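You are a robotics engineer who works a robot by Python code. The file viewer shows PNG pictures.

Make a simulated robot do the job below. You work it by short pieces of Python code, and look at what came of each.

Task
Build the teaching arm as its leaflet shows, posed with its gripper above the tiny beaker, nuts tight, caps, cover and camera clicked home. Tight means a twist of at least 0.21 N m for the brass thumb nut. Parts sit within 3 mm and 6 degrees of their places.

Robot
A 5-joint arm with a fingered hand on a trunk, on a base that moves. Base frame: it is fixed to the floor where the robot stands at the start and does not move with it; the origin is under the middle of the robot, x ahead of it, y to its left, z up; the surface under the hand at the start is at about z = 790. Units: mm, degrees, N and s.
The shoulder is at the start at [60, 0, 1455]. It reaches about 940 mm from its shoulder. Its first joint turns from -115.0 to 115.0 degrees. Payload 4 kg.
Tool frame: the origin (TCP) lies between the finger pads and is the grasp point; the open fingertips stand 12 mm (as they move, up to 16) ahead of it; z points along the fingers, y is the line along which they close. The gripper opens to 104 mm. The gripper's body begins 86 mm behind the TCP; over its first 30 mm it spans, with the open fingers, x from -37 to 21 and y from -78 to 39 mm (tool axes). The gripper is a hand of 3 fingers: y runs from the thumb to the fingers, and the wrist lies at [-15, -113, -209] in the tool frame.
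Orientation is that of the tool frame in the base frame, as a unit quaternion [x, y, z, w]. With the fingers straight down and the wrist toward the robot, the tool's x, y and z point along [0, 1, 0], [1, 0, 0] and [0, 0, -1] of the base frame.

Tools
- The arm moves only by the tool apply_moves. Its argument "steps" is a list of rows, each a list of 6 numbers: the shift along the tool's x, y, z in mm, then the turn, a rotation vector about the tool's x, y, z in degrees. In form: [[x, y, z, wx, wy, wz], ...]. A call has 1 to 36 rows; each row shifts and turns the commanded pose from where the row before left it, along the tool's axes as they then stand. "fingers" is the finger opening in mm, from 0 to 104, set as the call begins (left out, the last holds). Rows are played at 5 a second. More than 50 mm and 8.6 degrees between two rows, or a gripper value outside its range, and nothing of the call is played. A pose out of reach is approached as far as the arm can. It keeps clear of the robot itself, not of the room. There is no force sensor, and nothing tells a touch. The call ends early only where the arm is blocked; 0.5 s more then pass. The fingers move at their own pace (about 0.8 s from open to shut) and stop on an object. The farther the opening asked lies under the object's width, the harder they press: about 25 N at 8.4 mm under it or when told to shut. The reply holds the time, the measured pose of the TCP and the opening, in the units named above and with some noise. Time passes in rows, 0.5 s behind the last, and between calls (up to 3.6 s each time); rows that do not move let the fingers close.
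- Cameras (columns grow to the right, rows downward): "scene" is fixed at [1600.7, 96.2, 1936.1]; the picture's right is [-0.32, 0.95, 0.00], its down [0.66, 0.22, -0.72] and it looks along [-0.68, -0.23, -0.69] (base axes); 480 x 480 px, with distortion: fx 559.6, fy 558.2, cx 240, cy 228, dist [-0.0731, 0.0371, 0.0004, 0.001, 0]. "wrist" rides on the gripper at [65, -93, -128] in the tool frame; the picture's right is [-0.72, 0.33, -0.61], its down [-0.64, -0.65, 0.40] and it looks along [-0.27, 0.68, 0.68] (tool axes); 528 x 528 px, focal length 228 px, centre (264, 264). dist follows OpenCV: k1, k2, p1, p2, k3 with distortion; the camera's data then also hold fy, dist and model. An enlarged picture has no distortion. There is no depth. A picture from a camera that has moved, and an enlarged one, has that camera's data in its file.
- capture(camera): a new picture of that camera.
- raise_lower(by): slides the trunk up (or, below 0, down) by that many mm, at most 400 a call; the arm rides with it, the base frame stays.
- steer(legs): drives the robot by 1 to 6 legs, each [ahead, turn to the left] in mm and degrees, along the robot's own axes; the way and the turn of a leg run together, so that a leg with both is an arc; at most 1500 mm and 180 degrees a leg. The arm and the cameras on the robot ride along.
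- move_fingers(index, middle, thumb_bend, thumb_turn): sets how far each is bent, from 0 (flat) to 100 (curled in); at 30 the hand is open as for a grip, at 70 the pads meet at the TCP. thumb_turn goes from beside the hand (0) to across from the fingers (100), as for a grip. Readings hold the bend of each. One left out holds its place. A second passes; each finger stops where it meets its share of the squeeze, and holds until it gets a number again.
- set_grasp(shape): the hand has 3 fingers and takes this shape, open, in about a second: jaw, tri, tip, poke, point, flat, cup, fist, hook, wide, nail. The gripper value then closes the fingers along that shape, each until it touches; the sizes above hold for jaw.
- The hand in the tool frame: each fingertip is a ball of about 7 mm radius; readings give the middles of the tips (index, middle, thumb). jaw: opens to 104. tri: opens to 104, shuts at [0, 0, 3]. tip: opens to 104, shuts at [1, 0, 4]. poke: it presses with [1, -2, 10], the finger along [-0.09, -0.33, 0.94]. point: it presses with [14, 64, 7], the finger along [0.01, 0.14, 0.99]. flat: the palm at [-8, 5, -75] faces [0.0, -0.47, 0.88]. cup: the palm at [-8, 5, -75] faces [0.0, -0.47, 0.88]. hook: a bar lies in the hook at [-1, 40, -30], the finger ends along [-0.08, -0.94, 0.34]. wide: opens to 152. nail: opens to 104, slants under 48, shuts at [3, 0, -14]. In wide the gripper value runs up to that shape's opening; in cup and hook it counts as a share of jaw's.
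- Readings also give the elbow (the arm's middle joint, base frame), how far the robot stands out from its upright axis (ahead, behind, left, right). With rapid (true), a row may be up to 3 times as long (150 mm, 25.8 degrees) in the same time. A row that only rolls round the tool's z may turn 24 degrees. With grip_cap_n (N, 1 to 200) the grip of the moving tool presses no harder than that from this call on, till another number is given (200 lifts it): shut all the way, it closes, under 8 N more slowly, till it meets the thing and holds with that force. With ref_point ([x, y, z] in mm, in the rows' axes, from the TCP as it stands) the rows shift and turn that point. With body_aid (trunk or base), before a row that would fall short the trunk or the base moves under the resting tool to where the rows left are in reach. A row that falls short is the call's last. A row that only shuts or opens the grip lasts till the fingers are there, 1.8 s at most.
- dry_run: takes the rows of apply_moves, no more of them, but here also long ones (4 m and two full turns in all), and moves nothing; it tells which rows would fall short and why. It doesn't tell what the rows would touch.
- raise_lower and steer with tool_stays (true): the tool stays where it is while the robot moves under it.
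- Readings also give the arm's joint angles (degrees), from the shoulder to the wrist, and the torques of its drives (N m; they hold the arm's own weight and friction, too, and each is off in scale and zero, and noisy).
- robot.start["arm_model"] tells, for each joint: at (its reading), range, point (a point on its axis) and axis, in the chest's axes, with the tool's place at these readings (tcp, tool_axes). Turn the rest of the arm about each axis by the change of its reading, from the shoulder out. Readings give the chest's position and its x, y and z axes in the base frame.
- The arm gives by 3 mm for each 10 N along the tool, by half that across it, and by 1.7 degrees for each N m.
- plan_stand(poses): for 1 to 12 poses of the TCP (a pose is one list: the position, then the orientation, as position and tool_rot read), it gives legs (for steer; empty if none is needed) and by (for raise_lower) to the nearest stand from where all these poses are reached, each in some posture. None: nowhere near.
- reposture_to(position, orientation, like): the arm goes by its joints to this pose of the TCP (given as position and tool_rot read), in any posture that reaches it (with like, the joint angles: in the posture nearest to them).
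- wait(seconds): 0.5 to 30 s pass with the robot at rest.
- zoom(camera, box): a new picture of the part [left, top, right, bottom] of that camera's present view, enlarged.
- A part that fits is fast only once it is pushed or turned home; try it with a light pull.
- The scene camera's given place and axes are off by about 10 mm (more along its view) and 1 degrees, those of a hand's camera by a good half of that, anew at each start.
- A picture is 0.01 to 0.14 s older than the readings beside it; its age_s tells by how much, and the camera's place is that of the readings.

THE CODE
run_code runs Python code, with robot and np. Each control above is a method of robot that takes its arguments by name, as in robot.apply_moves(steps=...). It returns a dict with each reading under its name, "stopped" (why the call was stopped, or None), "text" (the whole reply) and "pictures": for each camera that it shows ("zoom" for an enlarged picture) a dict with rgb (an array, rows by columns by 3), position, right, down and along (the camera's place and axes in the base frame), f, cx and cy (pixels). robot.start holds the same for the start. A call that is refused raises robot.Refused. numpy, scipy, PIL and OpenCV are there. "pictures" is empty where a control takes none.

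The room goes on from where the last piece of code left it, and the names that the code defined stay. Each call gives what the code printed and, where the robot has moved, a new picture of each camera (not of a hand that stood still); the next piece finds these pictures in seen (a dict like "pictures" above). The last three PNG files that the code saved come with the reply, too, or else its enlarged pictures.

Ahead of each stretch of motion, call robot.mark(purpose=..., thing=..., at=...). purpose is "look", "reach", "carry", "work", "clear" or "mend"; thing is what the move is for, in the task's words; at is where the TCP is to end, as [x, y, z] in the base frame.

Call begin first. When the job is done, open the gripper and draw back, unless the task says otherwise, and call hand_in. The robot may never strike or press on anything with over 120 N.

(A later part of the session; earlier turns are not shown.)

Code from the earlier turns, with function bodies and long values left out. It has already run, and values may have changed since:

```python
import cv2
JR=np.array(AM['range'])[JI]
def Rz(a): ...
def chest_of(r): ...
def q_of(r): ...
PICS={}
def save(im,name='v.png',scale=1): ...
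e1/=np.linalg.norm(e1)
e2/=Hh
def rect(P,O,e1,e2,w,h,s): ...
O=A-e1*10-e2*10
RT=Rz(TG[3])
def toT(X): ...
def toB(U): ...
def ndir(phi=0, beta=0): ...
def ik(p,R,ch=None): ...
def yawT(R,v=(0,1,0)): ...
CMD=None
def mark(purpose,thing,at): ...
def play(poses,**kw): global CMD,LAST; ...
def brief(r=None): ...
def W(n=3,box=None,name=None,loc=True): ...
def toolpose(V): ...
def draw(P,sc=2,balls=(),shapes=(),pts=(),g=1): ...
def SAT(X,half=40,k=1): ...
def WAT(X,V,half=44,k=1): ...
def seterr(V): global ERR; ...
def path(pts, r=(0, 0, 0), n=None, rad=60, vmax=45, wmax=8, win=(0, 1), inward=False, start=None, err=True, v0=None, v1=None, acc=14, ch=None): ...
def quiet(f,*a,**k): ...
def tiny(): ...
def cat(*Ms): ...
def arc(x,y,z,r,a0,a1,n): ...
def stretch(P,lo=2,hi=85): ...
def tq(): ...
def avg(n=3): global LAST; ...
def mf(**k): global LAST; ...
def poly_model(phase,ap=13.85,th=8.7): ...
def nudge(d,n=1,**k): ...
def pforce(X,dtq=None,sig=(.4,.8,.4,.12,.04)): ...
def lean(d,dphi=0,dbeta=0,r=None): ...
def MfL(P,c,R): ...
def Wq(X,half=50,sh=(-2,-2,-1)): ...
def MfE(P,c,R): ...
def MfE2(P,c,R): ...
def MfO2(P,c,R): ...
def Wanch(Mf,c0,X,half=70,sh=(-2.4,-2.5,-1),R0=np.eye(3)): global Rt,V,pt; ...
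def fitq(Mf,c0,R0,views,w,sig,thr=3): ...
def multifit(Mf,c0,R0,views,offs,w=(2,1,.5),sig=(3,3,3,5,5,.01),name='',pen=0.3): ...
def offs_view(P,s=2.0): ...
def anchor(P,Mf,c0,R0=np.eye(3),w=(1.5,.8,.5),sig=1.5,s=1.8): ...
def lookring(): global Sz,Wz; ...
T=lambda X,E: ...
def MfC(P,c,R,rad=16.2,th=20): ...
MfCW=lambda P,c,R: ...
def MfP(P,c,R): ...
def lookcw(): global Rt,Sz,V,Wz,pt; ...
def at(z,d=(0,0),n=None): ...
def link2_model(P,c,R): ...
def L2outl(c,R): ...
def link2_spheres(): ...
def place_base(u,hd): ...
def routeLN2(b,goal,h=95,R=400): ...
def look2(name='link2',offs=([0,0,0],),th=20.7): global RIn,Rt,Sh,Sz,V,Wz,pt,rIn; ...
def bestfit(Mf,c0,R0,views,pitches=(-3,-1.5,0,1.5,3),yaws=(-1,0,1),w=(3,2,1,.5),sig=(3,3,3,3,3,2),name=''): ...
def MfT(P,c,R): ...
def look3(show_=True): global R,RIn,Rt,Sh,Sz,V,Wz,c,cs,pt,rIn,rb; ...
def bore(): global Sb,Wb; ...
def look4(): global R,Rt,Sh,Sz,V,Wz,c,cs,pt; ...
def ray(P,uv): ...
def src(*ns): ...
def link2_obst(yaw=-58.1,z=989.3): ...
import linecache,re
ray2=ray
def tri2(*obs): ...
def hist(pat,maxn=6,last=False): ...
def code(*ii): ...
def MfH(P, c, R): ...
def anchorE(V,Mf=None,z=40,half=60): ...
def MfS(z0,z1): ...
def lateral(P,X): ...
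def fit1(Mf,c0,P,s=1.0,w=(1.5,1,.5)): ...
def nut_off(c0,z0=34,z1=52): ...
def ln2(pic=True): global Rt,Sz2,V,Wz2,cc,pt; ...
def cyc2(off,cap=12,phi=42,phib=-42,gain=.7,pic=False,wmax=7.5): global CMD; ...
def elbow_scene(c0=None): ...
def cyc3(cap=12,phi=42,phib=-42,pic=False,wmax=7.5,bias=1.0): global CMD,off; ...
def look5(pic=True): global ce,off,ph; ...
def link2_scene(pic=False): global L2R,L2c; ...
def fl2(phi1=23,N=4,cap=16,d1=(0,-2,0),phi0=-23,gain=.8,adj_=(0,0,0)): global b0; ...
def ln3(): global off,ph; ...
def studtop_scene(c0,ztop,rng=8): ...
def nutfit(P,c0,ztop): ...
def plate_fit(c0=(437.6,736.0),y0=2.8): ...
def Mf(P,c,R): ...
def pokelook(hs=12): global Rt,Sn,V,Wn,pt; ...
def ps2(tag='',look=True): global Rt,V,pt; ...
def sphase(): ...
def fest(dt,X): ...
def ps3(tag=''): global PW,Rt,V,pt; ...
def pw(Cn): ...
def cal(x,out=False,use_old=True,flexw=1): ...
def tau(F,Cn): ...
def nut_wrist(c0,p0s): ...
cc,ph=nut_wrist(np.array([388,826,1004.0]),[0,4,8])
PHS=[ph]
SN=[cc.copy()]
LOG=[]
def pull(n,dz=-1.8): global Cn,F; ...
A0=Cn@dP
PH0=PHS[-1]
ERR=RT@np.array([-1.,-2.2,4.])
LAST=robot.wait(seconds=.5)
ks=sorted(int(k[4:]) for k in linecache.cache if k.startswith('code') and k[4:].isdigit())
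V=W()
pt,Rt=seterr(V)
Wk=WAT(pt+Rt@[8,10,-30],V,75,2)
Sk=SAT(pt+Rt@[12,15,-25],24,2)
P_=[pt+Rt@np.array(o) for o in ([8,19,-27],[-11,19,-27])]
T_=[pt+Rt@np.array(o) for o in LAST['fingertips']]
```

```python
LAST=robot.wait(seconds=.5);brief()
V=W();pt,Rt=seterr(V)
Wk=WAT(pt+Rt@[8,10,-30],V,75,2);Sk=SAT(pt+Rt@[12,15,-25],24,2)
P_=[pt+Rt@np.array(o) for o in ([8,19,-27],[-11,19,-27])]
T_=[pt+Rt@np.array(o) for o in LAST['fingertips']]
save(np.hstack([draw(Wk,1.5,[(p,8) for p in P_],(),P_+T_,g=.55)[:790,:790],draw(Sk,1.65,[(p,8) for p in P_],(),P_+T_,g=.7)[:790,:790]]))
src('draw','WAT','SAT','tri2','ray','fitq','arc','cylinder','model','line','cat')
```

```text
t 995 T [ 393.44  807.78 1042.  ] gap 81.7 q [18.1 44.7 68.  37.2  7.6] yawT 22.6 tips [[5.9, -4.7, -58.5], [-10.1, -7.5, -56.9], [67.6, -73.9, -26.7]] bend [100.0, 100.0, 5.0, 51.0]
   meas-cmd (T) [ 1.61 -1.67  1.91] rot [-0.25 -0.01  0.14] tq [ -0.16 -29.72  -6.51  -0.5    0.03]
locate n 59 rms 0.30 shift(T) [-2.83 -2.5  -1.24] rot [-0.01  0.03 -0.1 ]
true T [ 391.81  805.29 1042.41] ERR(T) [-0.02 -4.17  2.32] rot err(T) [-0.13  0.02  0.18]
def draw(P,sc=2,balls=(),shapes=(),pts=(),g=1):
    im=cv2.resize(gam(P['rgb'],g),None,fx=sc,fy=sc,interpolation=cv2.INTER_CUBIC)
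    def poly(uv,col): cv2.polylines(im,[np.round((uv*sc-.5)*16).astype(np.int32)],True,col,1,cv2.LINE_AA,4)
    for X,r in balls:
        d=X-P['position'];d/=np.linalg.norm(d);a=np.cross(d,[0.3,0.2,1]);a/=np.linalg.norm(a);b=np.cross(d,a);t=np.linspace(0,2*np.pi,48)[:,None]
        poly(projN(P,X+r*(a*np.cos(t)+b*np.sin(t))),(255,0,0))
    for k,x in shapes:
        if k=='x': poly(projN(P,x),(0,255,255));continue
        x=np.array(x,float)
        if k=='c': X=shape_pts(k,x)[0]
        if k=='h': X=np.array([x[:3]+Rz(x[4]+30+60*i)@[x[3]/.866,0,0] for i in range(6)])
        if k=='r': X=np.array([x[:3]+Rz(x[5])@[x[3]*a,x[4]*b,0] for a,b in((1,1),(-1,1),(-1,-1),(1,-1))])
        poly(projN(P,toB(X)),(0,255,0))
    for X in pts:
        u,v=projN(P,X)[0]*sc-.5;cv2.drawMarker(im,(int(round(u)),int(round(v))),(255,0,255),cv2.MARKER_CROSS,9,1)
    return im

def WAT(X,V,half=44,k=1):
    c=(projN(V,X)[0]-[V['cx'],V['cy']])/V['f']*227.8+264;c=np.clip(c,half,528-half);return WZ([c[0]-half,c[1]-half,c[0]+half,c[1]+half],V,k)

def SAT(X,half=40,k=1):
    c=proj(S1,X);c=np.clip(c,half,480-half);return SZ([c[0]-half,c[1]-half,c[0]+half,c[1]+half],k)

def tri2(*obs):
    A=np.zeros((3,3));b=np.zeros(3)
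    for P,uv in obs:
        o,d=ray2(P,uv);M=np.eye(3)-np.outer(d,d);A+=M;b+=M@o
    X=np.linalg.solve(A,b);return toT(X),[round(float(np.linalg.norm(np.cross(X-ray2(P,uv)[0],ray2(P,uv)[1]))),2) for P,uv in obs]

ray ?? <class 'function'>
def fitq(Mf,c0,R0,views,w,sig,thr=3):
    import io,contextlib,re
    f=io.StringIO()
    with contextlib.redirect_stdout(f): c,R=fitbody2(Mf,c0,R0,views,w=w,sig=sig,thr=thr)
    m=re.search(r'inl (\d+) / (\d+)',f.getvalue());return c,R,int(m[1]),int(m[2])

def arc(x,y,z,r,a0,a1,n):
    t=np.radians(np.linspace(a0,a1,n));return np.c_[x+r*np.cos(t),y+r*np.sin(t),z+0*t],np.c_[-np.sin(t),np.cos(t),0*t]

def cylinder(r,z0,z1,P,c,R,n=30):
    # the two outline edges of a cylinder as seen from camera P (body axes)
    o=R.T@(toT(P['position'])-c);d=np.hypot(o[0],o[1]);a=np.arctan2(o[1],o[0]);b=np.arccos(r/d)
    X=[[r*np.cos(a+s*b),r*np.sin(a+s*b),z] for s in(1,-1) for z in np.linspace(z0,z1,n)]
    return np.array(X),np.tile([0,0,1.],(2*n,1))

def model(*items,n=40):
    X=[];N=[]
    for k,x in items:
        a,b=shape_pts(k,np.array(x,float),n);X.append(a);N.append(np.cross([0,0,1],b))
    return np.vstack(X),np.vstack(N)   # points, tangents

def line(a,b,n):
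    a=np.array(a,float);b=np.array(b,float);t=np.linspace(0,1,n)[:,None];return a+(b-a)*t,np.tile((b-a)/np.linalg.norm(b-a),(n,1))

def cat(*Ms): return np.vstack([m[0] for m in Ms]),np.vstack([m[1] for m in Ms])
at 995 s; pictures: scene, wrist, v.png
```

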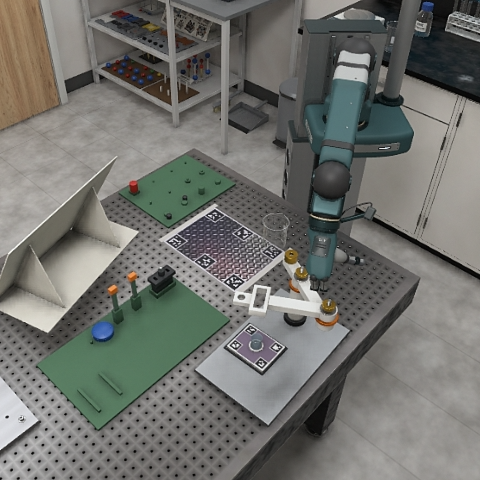

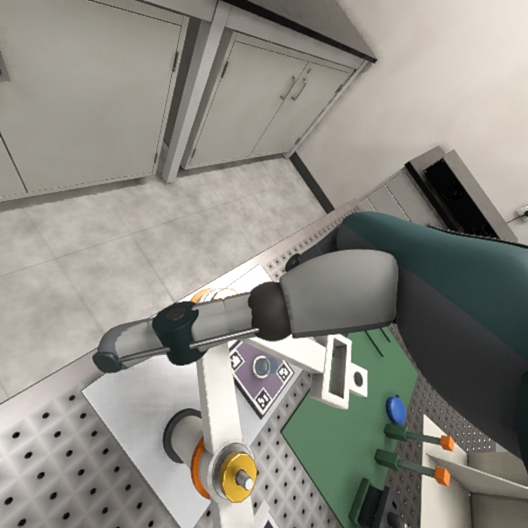

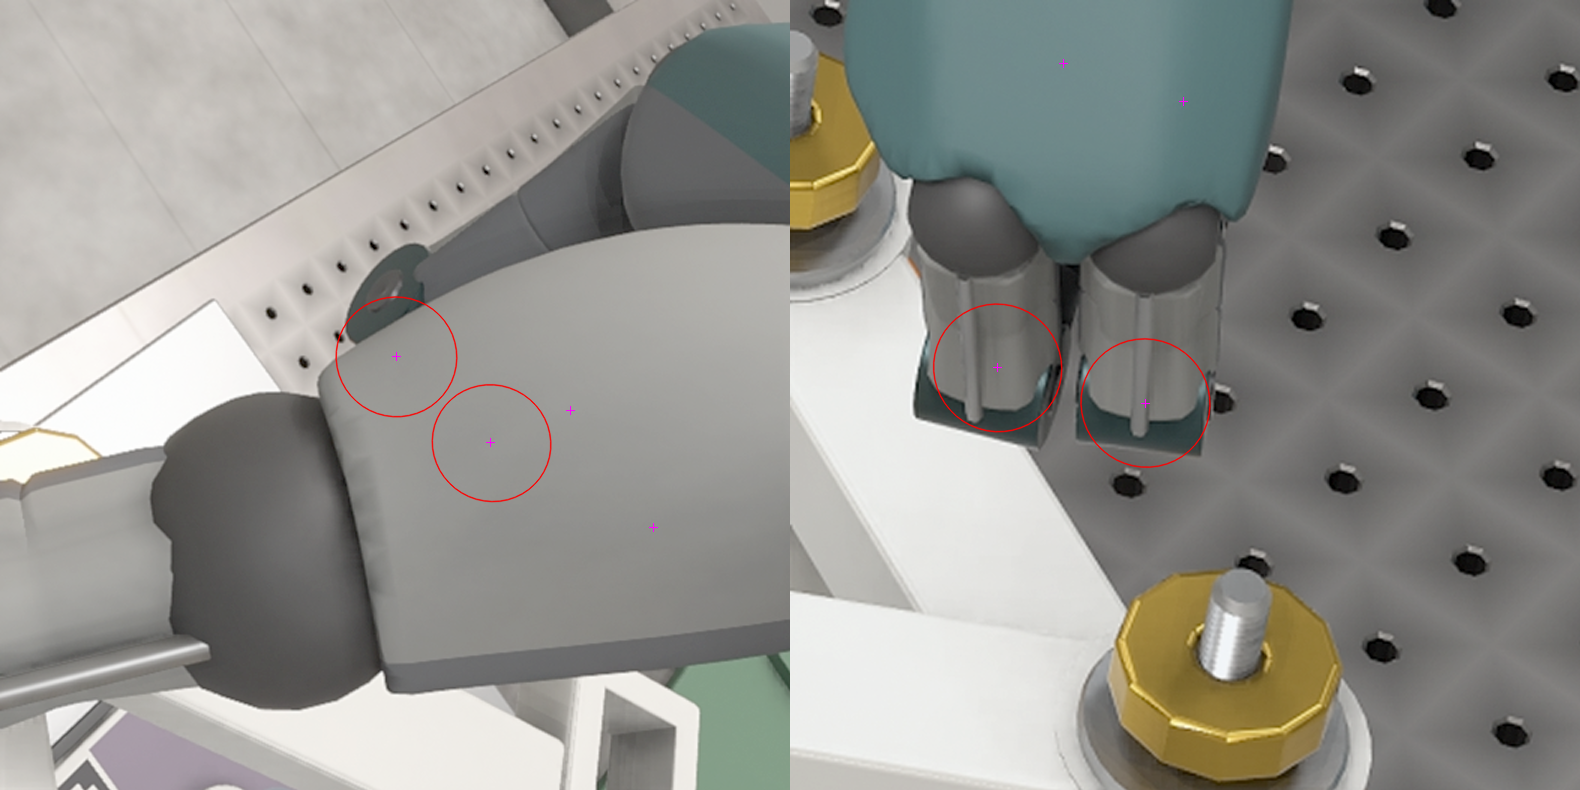

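```python
X,e=tri2((Wk,(388/1.5,291/1.5)),(Sk,((1214-790)/1.65,397/1.65)))
print(X,e,Rt.T@(toB(X)-pt))
mf(thumb_bend=0,thumb_turn=100)
LAST=robot.wait(seconds=1.5);brief()
V=W();pt,Rt=seterr(V)
Wk=WAT(pt+Rt@[8,15,-30],V,40,2);Sk=SAT(pt+Rt@[4,19,-28],13,2)
P_=[pt+Rt@np.array(o) for o in ([8,19,-27],[-11,19,-27])]
save(np.hstack([draw(Wk,1.65,[(p,8) for p in P_],(),P_,g=.55)[:790,:790],draw(Sk,1.65,[(p,8) for p in P_],(),P_,g=.7)[:790,:790]]))
```

```text
[ 408.67  827.83 1074.11] [0.21, 0.21] [ 16.62  20.15 -33.39]
bend [100.0, 100.0, 0.0, 87.0] [[5.9, -4.7, -58.5], [-10.1, -7.5, -56.9], [19.0, -80.5, -8.9]] tq [ -0.49 -30.18  -6.16  -0.44  -0.04]
t 998 T [ 393.48  807.69 1042.  ] gap 73.7 q [18.1 44.7 68.  37.2  7.6] yawT 22.6 tips [[5.9, -4.7, -58.5], [-10.1, -7.5, -56.9], [3.4, -78.8, -8.2]] bend [100.0, 100.0, 0.0, 99.0]
   meas-cmd (T) [ 1.65 -1.76  1.91] rot [-0.25 -0.01  0.14] tq [ -0.59 -30.12  -6.49  -0.49   0.  ]
locate n 59 rms 0.30 shift(T) [-2.93 -2.54 -1.15] rot [ 0.01  0.03 -0.11]
true T [ 391.75  805.27 1042.43] ERR(T) [-0.08 -4.18  2.34] rot err(T) [-0.12  0.    0.19]
at 998 s; pictures: scene, wrist, v.png
```

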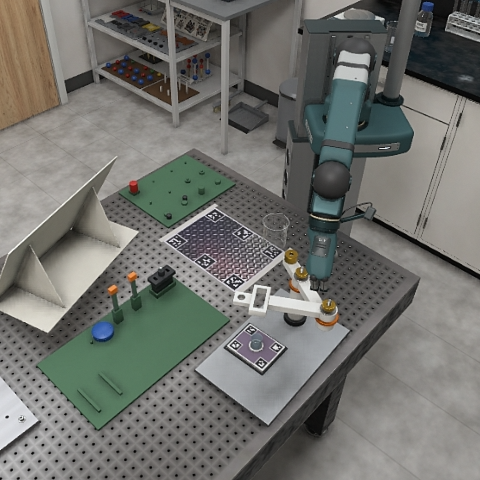

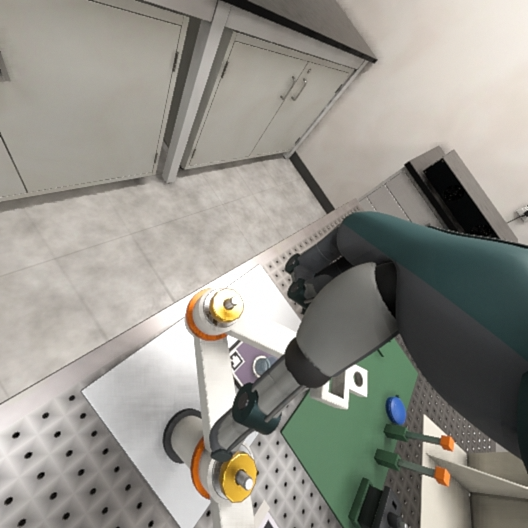

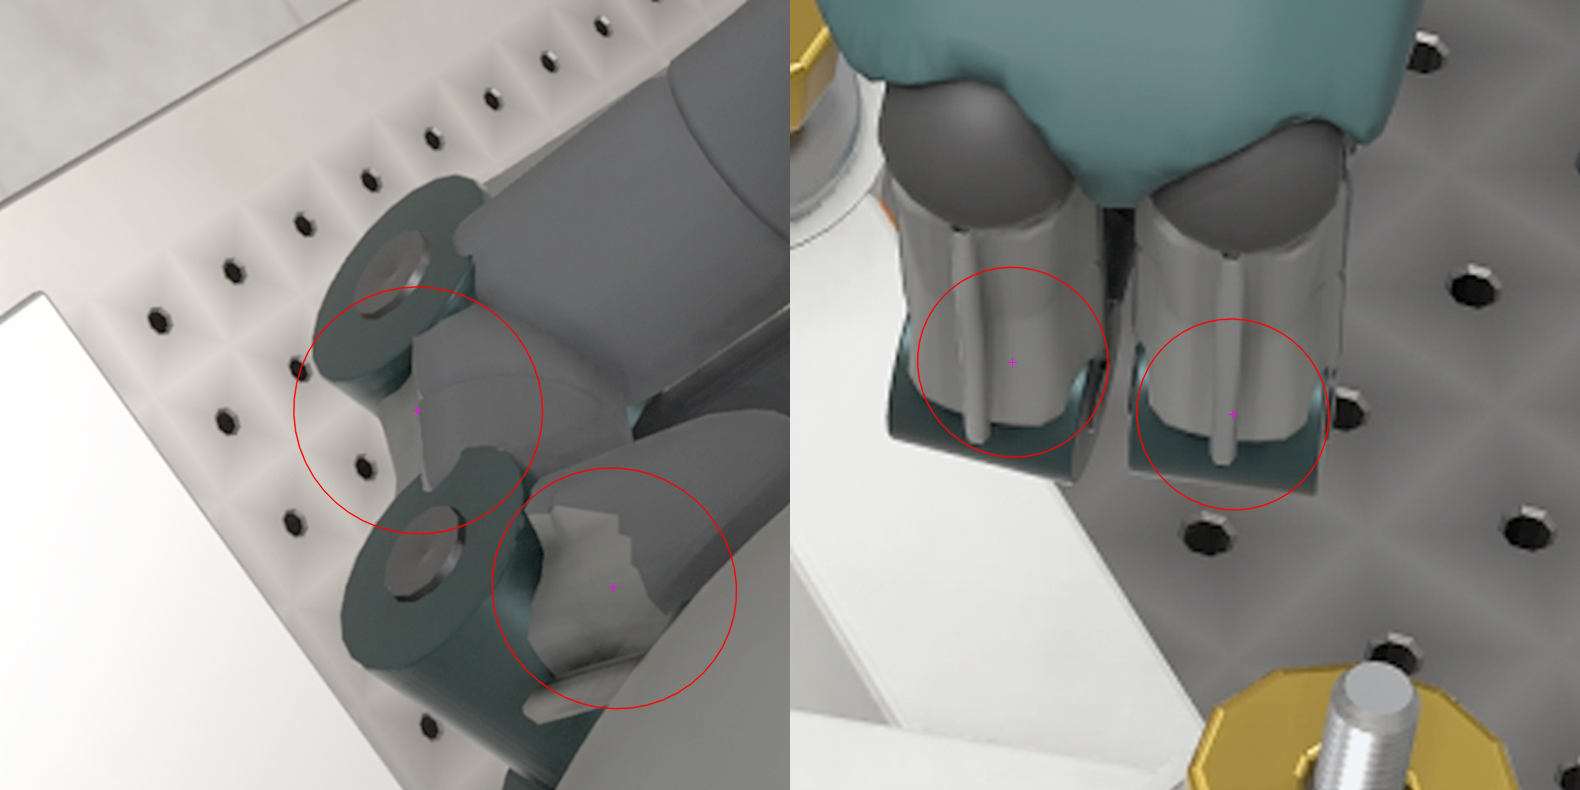

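```python
def toolx(P,uv,x):
    o,d=ray2(P,uv);o=Rt.T@(o-pt);d=Rt.T@d;return o+d*(x-o[0])/d[0]
print('PIP',toolx(Wk,(393/1.65,274/1.65),16.6),'DIP',toolx(Wk,(425/1.65,553/1.65),15.3))
for uv in((314,360),(455,177),(342,620),(505,448)): print(toolx(Wk,np.array(uv)/1.65,16.0 if uv[1]<400 else 14.8).round(1))
print('scene ends',[ (Rt.T@(toB(tri)-pt)).round(1) for tri in [toT(ray2(Sk,np.array(u)/1.65)[0]+ray2(Sk,np.array(u)/1.65)[1]*np.linalg.norm(pt+Rt@[8,20,-33]-Sk['position'])) for u in((1130-790,468),(1316-790,493))]])
rK=np.array([8.4,20.1,-33.4]);RK=7.5
cc,ph=nut_wrist(cc,[0,4,8])
PD=232;dP=Rz(PD)[:,0];eP=Rz(PD+90)[:,0];CP=cc+13.5*eP-0.5*dP
for be in(8,12,16):
    ps=path([CP+2*eP+[0,0,RK+16],CP+[0,0,RK+4]],r=rK,n=ndir(2,be),win=(0,.8),vmax=14,rad=5,v1=2);p,R=ps[-1]
    print(be,ik(p,R).round(1),'thumb',toT(p+ERR+R@[3.4,-78.8,-8.2]).round(1),'yaw',yawT(R),'TCP',toT(p+ERR).round(1),len(ps))
print(JR)
tiny()
```

```text
PIP [ 16.6   20.39 -32.83] DIP [ 15.3   -7.84 -43.66]
[ 16.   16.8 -26.2]
[ 16.   29.3 -34.9]
[ 14.8  -9.4 -37.4]
[ 14.8  -1.3 -47.1]
scene ends [array([  1.4,  27.8, -28.4]), array([ 16.7,  25.5, -27.8])]
nut [ 386.9   826.53 1004.  ] phase 4.5 143 146
8 [17.5 47.1 73.8 30.   4.1] thumb [ 308.4  770.5 1004.2] yaw 25.943393125759453 TCP [378.9 801.4 985. ] 8
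12 [17.5 49.  69.2 36.8  4.6] thumb [ 307.5  771.  1011.3] yaw 25.462751177013107 TCP [376.9 800.6 986.7] 8
16 [17.5 51.2 64.  43.7  5.4] thumb [ 306.9  772.1 1018.4] yaw 24.792213975635864 TCP [374.9 800.1 988.7] 8
[[-112.  112.]
 [ -18.  155.]
 [   2.  147.]
 [-115.  115.]
 [-172.  172.]]
at 998 s; pictures: none.png
```

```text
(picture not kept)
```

```python
rK=np.array([8.4,20.3,-33.0]);RK=7.3
cc=np.array([387.5,826.2,1004.0]);CP=cc+13.8*eP-0.5*dP
ERR=RT@np.array([-.2,-3.8,2.4])
ps=path([CP+2.5*eP+[0,0,RK+22],CP+[0,0,RK+4]],r=rK,n=ndir(2,8),win=(0,.7),vmax=14,rad=5,v1=2)
mark('work','brass thumb nut',ps[-1][0]+ERR)
play(ps);b0,sd,_=avg(3);print(b0,sd)
def ps4(tag=''):
    global V,pt,Rt,PW
    V=quiet(W);pt,Rt=toolpose(V);t=np.array(LAST['fingertips'][0])
    P=stretch(WAT(toB(cc+[0,0,2]),V,40,2),1,99)
    best=None
    for p0 in PHS[-1]+np.array([0,-3,-6,-10,-15]):
      for o in offs_view(P,1.0)[1::2]+[np.zeros(3)]:
        r=fitq(lambda P,c,R,p0=p0:cat(poly_model(p0,14.5,8.6)(P,c,R),arc(0,0,13.55,2.85,0,355,24)),SN[0]+o,np.eye(3),[P],(1.0,.6,.4),(2,2,.001,.5,.5,4))
        if best is None or r[2]>best[1][2]: best=(p0,r)
    p0,(c1,R,n,m)=best;ph=p0+np.degrees(np.arctan2(R[1,0],R[0,0]));PHS.append(ph);SN[0]=c1
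    Cn=toT(pt+Rt@rK)-[0,0,RK]-c1;F,s=pforce(c1+Cn)
    LOG.append(dict(q=q_of(LAST),tq=tq().copy(),b0=b0.copy(),F=F,Cn=Cn,ph=ph,cmd=toT(CMD[0]),true=toT(pt),tip=t,X=c1+Cn,ch=chest_of(LAST)))
    print(tag,'r %.1f a %.1f z %.1f'%(Cn@eP,Cn@dP,Cn[2]),'| N %.1f Ft %.1f Fr %.1f'%(-F[2],F@dP,F@eP),'res',s.round(1),'| nut',(c1-cc).round(1),'phase %.1f (%d/%d)'%(ph,n,m),'tip',t,'defl',((toT(pt)-toT(CMD[0]))@np.c_[dP,eP,[0,0,1]]).round(1),'twist %.3f'%(((Cn@eP)*(F@dP)-(Cn@dP)*(F@eP))/1000))
    PW=P;return F,Cn
def pk():
    Sk=SAT(toB(SN[0]+6*eP+[0,0,8]),14,2);K=[(pt+Rt@rK,RK)];sh=[('c',[*SN[0],13.6]),('c',[*SN[0][:2],SN[0][2]+13.55,2.85])]
    save(np.hstack([draw(PW,1.65,K,sh,[pt+Rt@[16.6,20.3,-33]],g=.7)[:790,:790],draw(Sk,1.65,K,sh,(),g=.7)[:790,:790]]))
LOG3=LOG;LOG=[];PHS=[4.3];SN=[cc.copy()];F,Cn=ps4('free');pk()
```

```text
[ -0.32 -29.92  -6.2   -0.46   0.01] [0.27 0.28 0.32 0.05 0.05]
free r 14.8 a -0.4 z 4.3 | N -0.1 Ft 0.2 Fr -0.4 res [ 0.1 -0.2  0.5  0.2  1.2] | nut [-0.5  0.3 -0. ] phase 4.5 (125/135) tip [  5.9  -4.7 -58.5] defl [3.3 2.7 2.6] twist 0.003
at 1001 s; pictures: scene, wrist, v.png
```

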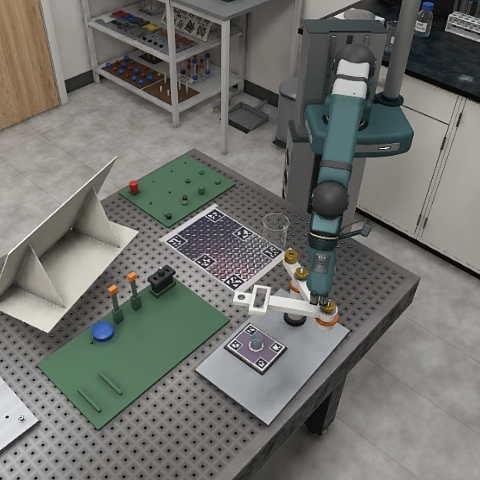

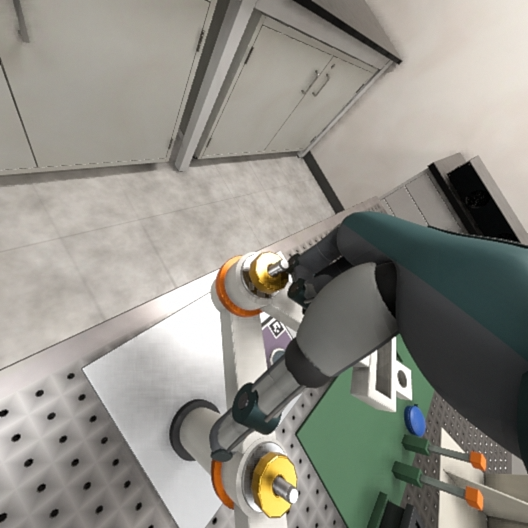

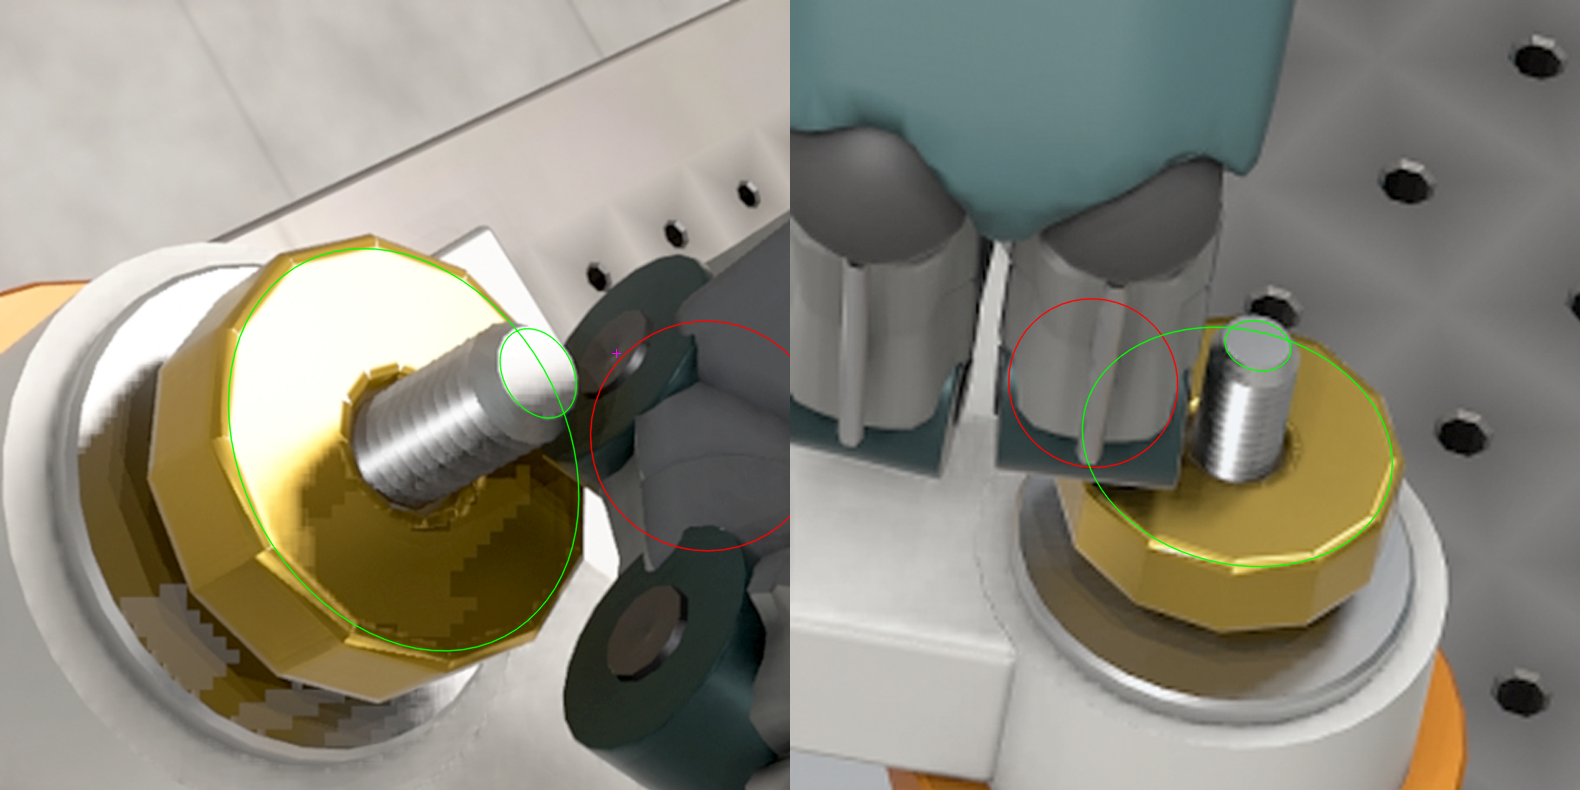

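```python
nudge(-1.1*eP+0.3*dP+[0,0,-3],1);nudge([0,0,-8],2);F,Cn=ps4('touch');pk()
```

```text
touch r 14.0 a -1.7 z 0.0 | N 14.8 Ft 0.0 Fr -2.3 res [ 0.   0.4 -1.   0.4  0. ] | nut [-0.6  0.1  0.5] phase 3.8 (113/120) tip [  6.7  -6.5 -57.6] defl [1.5 3.1 9.6] twist -0.003
at 1002 s; pictures: scene, wrist, v.png
```

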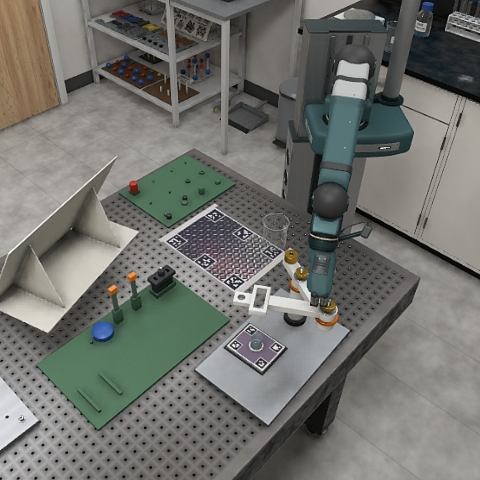

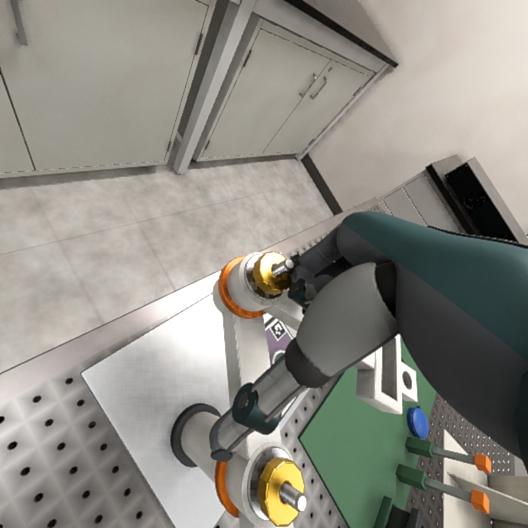

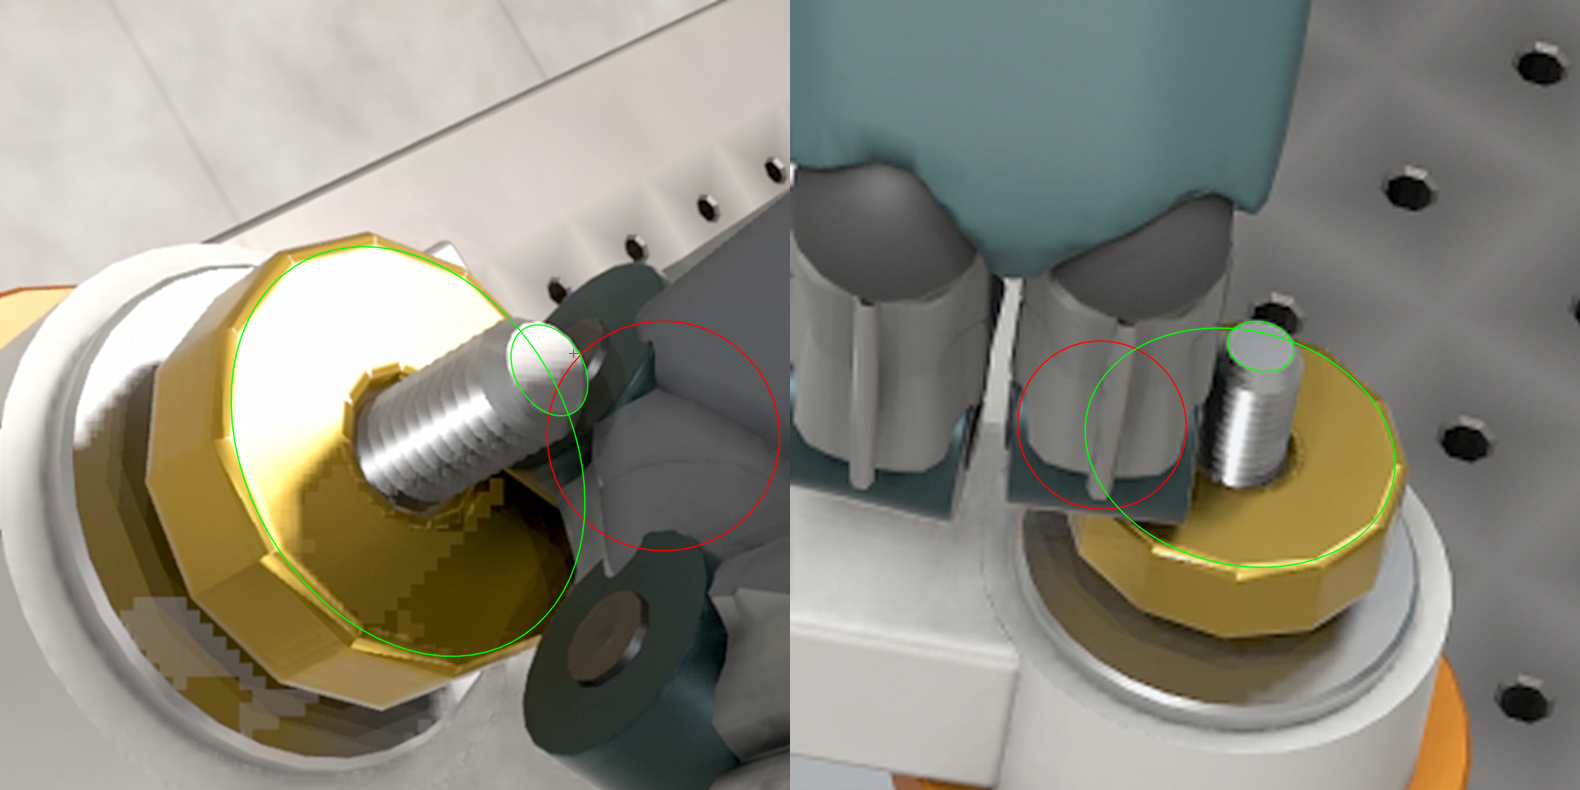

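```python
nudge(5*dP+0.8*eP+[0,0,-14],2);F,Cn=ps4('press');pk()
```

```text
press r 14.3 a -1.4 z -0.4 | N 39.3 Ft 8.4 Fr -2.0 res [-0.2  0.5 -1.3 -0.4 -2.6] | nut [-0.8  0.2  0.5] phase 3.6 (116/122) tip [  4.6  -5.6 -58.5] defl [-4.   2.7 22.4] twist 0.117
at 1003 s; pictures: scene, wrist, v.png
```

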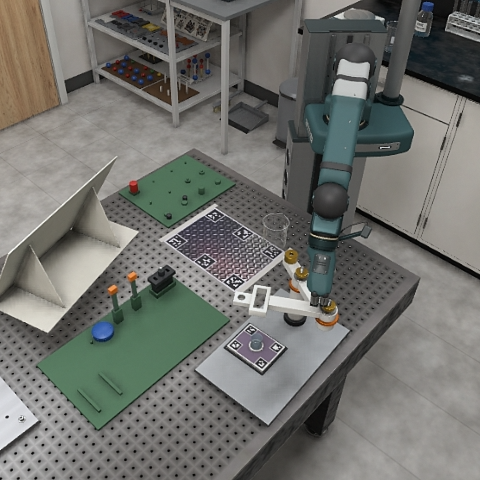

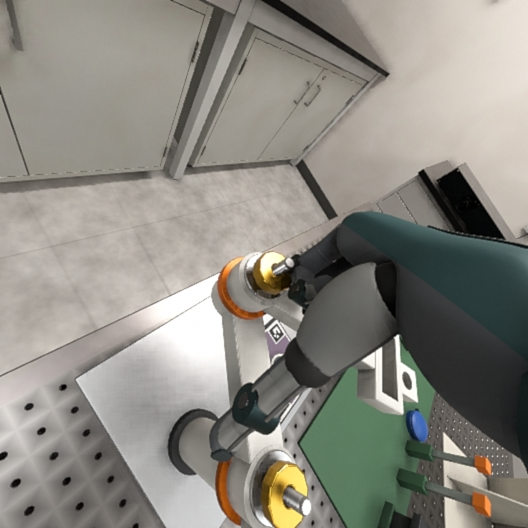

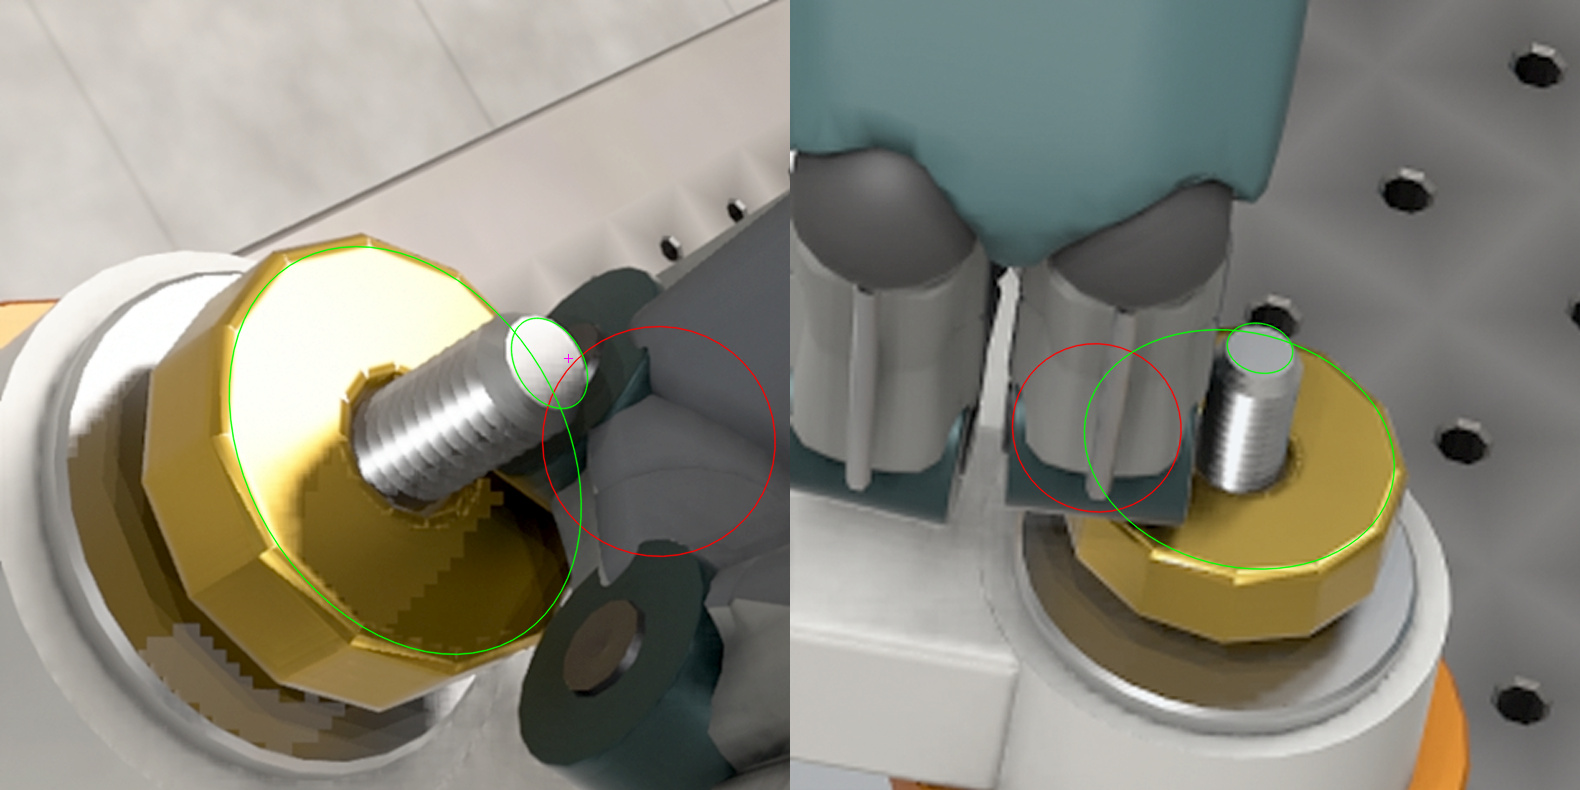

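```python
def pull4(n,Nmax=50,tmax=.31,st=3.0):
    global F,Cn
    for k in range(n):
        e=np.clip(-.25*(F@eP+1.5),-1,1.0);z=-3.0 if -F[2]<Nmax-4 else (-.8 if -F[2]<Nmax else 0)
        r=nudge(st*dP+e*eP+[0,0,z],1)
        F,Cn=ps4(k);tw=((Cn@eP)*(F@dP)-(Cn@dP)*(F@eP))/1000
        slip=(Cn@dP-A0)-np.radians(PH0-PHS[-1])*14;print('      ratio %.2f slip %.1f'%(np.hypot(*F[:2])/-F[2],slip))
        if r['stopped'] or Cn@eP>15.2 or Cn[2]<-1.5 or Cn@dP>6 or tw>tmax or slip>1.8: break
    pk()
A0=Cn@dP;PH0=PHS[-1];pull4(4)
```

```text
0 r 14.0 a 0.0 z -0.1 | N 43.1 Ft 12.7 Fr -1.4 res [-0.2  0.7 -2.  -0.  -2.2] | nut [-1.   0.6 -0. ] phase 3.4 (119/126) tip [  5.3  -5.  -56.2] defl [-5.9  1.9 25.1] twist 0.178
      ratio 0.30 slip 1.3
1 r 13.2 a 2.2 z 0.8 | N 49.1 Ft 15.6 Fr -1.6 res [-0.3  0.1 -0.4 -1.7 -4.8] | nut [-0.6  0.6 -0.6] phase 3.6 (114/125) tip [  4.5  -4.7 -56. ] defl [-7.2  1.7 28.2] twist 0.210
      ratio 0.32 slip 3.6
at 1004 s; pictures: scene, wrist, v.png
```

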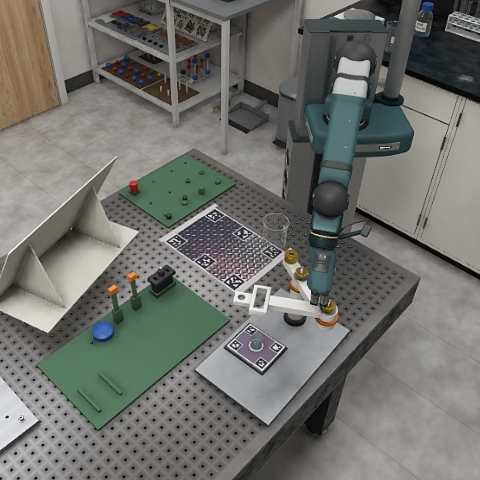

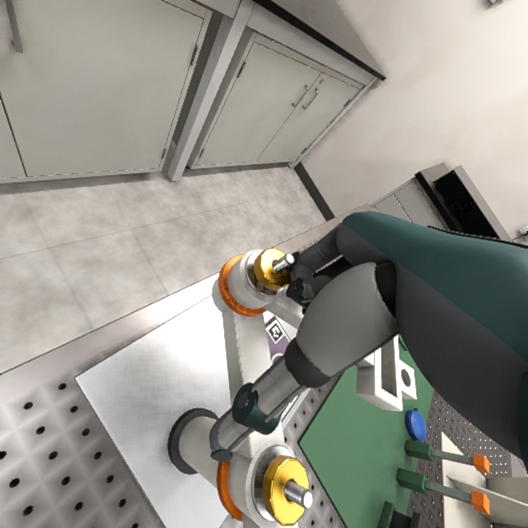

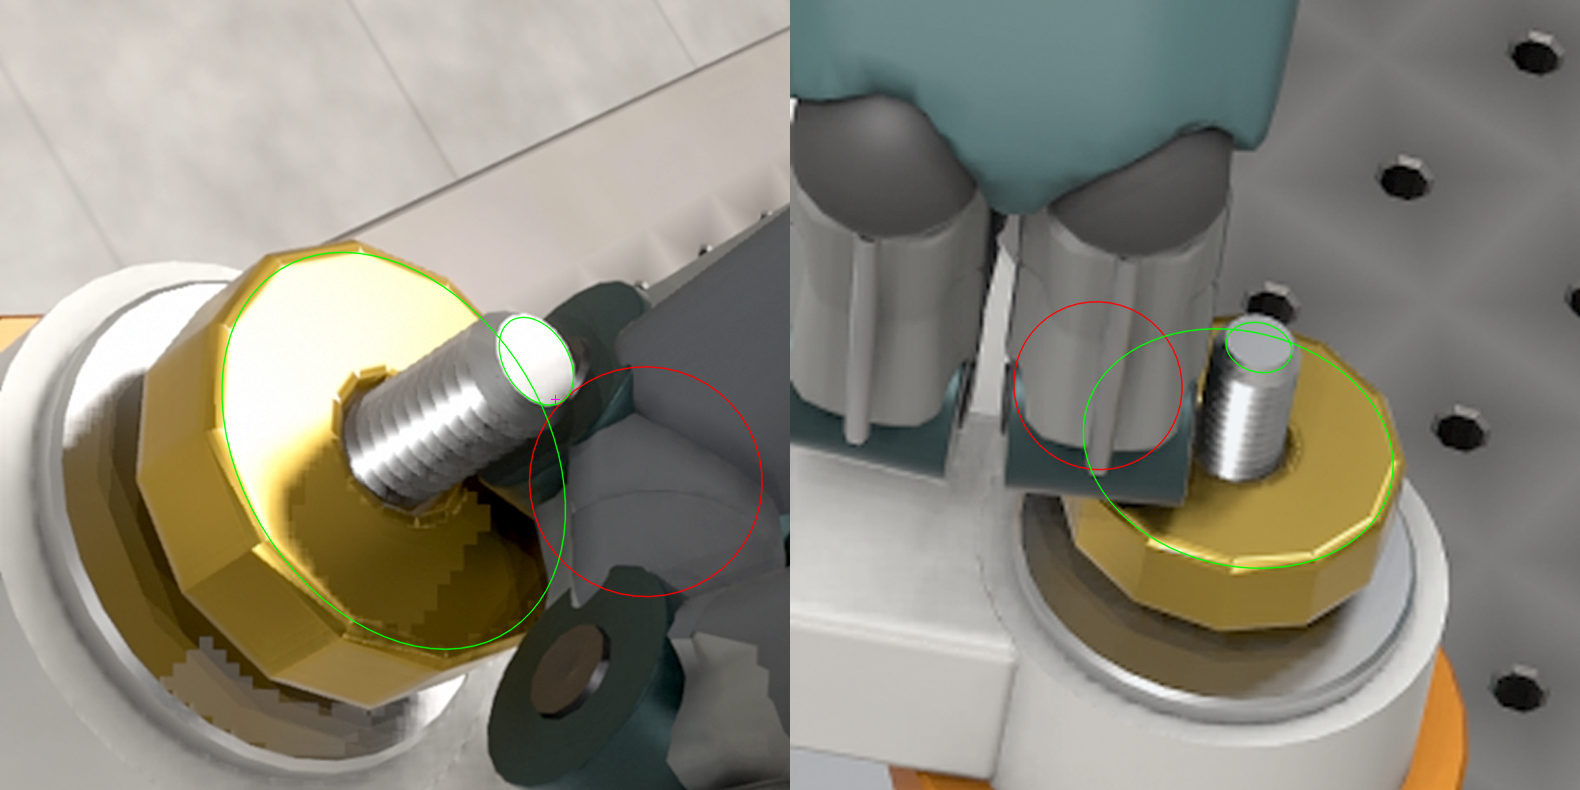

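```python
g_=lambda im:cv2.GaussianBlur(cv2.cvtColor(np.ascontiguousarray(im).astype(np.uint8),cv2.COLOR_RGB2GRAY).astype(np.float32),(0,0),1)
print(Wk['rgb'].shape)
u0,v0=int(425/1.65),int(553/1.65);TPL=g_(Wk['rgb'])[v0-34:v0+35,u0-30:u0+31];TOF=np.array([425/1.65-(u0-30),553/1.65-(v0-34)])
def kshift():
    P=WAT(pt+Rt@[8,15,-30],V,40,2);m=cv2.matchTemplate(g_(P['rgb'])[230:440,150:360],TPL,cv2.TM_CCOEFF_NORMED);_,mx,_,loc=cv2.minMaxLoc(m)
    d=toolx(P,np.array(loc)+[150,230]+TOF,15.3)-[15.3,-7.84,-43.66];return d,mx
print(kshift())
rK0=rK.copy()
def pull5(n,Nmax=50,tmax=.31,st=3.0):
    global F,Cn,rK
    for k in range(n):
        e=np.clip(-.25*(F@eP+1.5),-1,1.0);z=-3.0 if -F[2]<Nmax-4 else (-.8 if -F[2]<Nmax else 0)
        r=nudge(st*dP+e*eP+[0,0,z],1)
        F,Cn=ps4(k);d,mx=kshift();dy=d[1] if mx>.5 else 0
        Cn=Cn+RT.T@Rt@[0,dy,.2*dy];tw=((Cn@eP)*(F@dP)-(Cn@dP)*(F@eP))/1000
        slip=(Cn@dP-A0)-np.radians(PH0-PHS[-1])*14;print('      give',d.round(1),'%.2f'%mx,'r %.1f a %.1f ratio %.2f slip %.1f twist %.3f'%(Cn@eP,Cn@dP,np.hypot(*F[:2])/-F[2],slip,tw))
        if r['stopped'] or Cn@eP>15.3 or Cn[2]<-1.5 or Cn@dP>6 or tw>tmax or slip>2.6: break
    pk()
pull5(3,Nmax=53)
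```

```text
(528, 528, 3)
(array([-0.  , -1.11,  2.73]), 0.837272584438324)
0 r 12.6 a 4.3 z 1.9 | N 49.2 Ft 18.8 Fr -0.6 res [ 0.   0.7 -1.9  0.8  0.1] | nut [ 0.   0.2 -1. ] phase 3.1 (110/119) tip [  5.   -5.2 -53.2] defl [-8.3  1.8 29.6] twist 0.238
      give [-0.   1.2  3.5] 0.84 r 13.1 a 3.2 ratio 0.38 slip 4.5 twist 0.247
at 1004 s; pictures: scene, wrist, v.png
```

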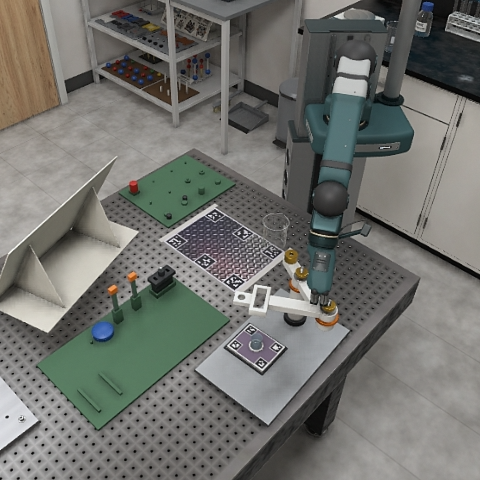

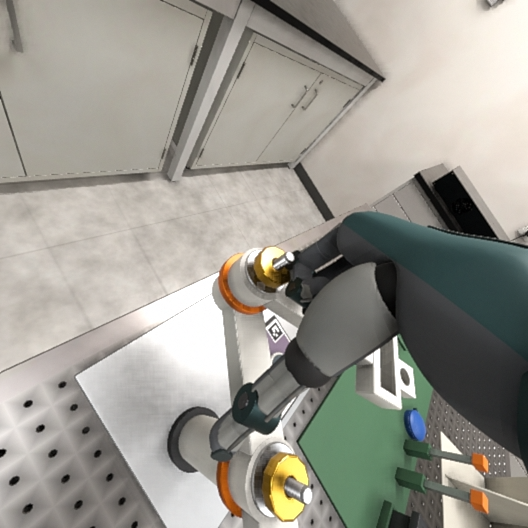

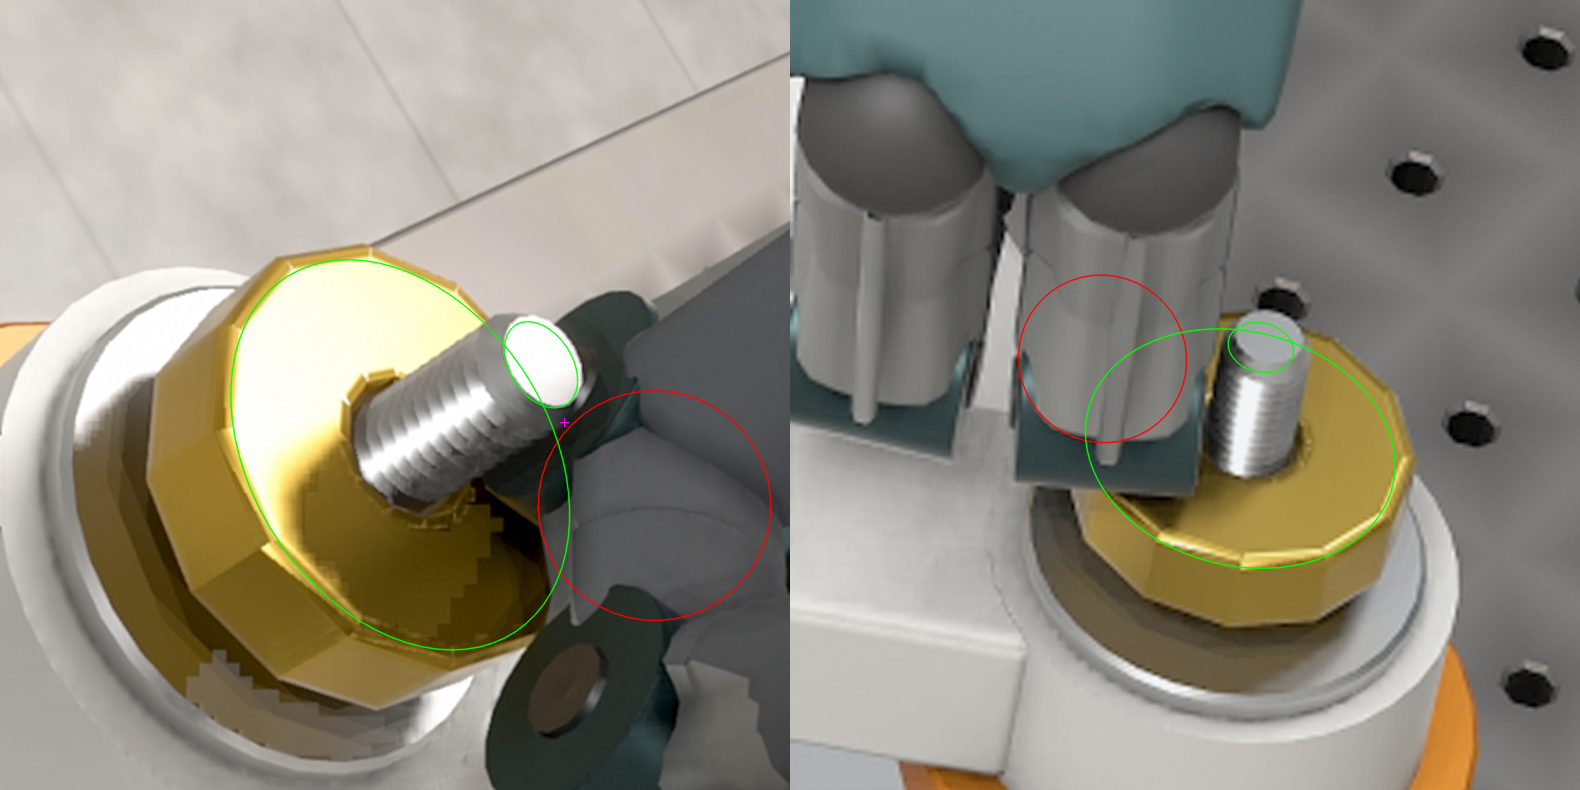

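```python
def pull6(n,Nmax=53,tmax=.31,st=3.0,amax=7):
    global F,Cn
    for k in range(n):
        e=np.clip(-.25*(F@eP+1.5),-1,1.0);z=-2.5 if -F[2]<Nmax-3 else (-.8 if -F[2]<Nmax else 0)
        r=nudge(st*dP+e*eP+[0,0,z],1)
        F,Cn=ps4(k);d,mx=kshift();dy=d[1]+2.5 if mx>.5 else 3
        Cn=Cn+RT.T@Rt@[0,dy,.3*dy];tw=((Cn@eP)*(F@dP)-(Cn@dP)*(F@eP))/1000
        print('      give %.1f (%.2f)'%(dy,mx),'r %.1f a %.1f ratio %.2f twist %.3f'%(Cn@eP,Cn@dP,np.hypot(*F[:2])/-F[2],tw))
        if r['stopped'] or np.hypot(*Cn[:2])>15.5 or Cn[2]<-1.5 or Cn@dP>amax or tw>tmax: break
    pk()
pull6(2,amax=4)
```

```text
0 r 12.2 a 7.0 z 2.3 | N 52.8 Ft 19.7 Fr -1.3 res [-0.1  0.7 -1.9 -0.2 -3. ] | nut [ 0.5  0.6 -1.5] phase 3.1 (112/126) tip [  5.3  -3.6 -53.5] defl [-9.3  1.9 31.9] twist 0.249
      give 6.7 (0.96) r 15.0 a 1.0 ratio 0.37 twist 0.296
1 r 11.5 a 10.0 z 2.9 | N 55.3 Ft 20.5 Fr -1.3 res [-0.2  0.4 -1.1 -0.6 -3. ] | nut [ 0.7  0.6 -2.1] phase 3.4 (112/122) tip [  4.7  -3.  -50.9] defl [-9.5  1.4 32.6] twist 0.248
      give 9.2 (0.96) r 15.4 a 1.9 ratio 0.37 twist 0.317
at 1005 s; pictures: scene, wrist, v.png
```

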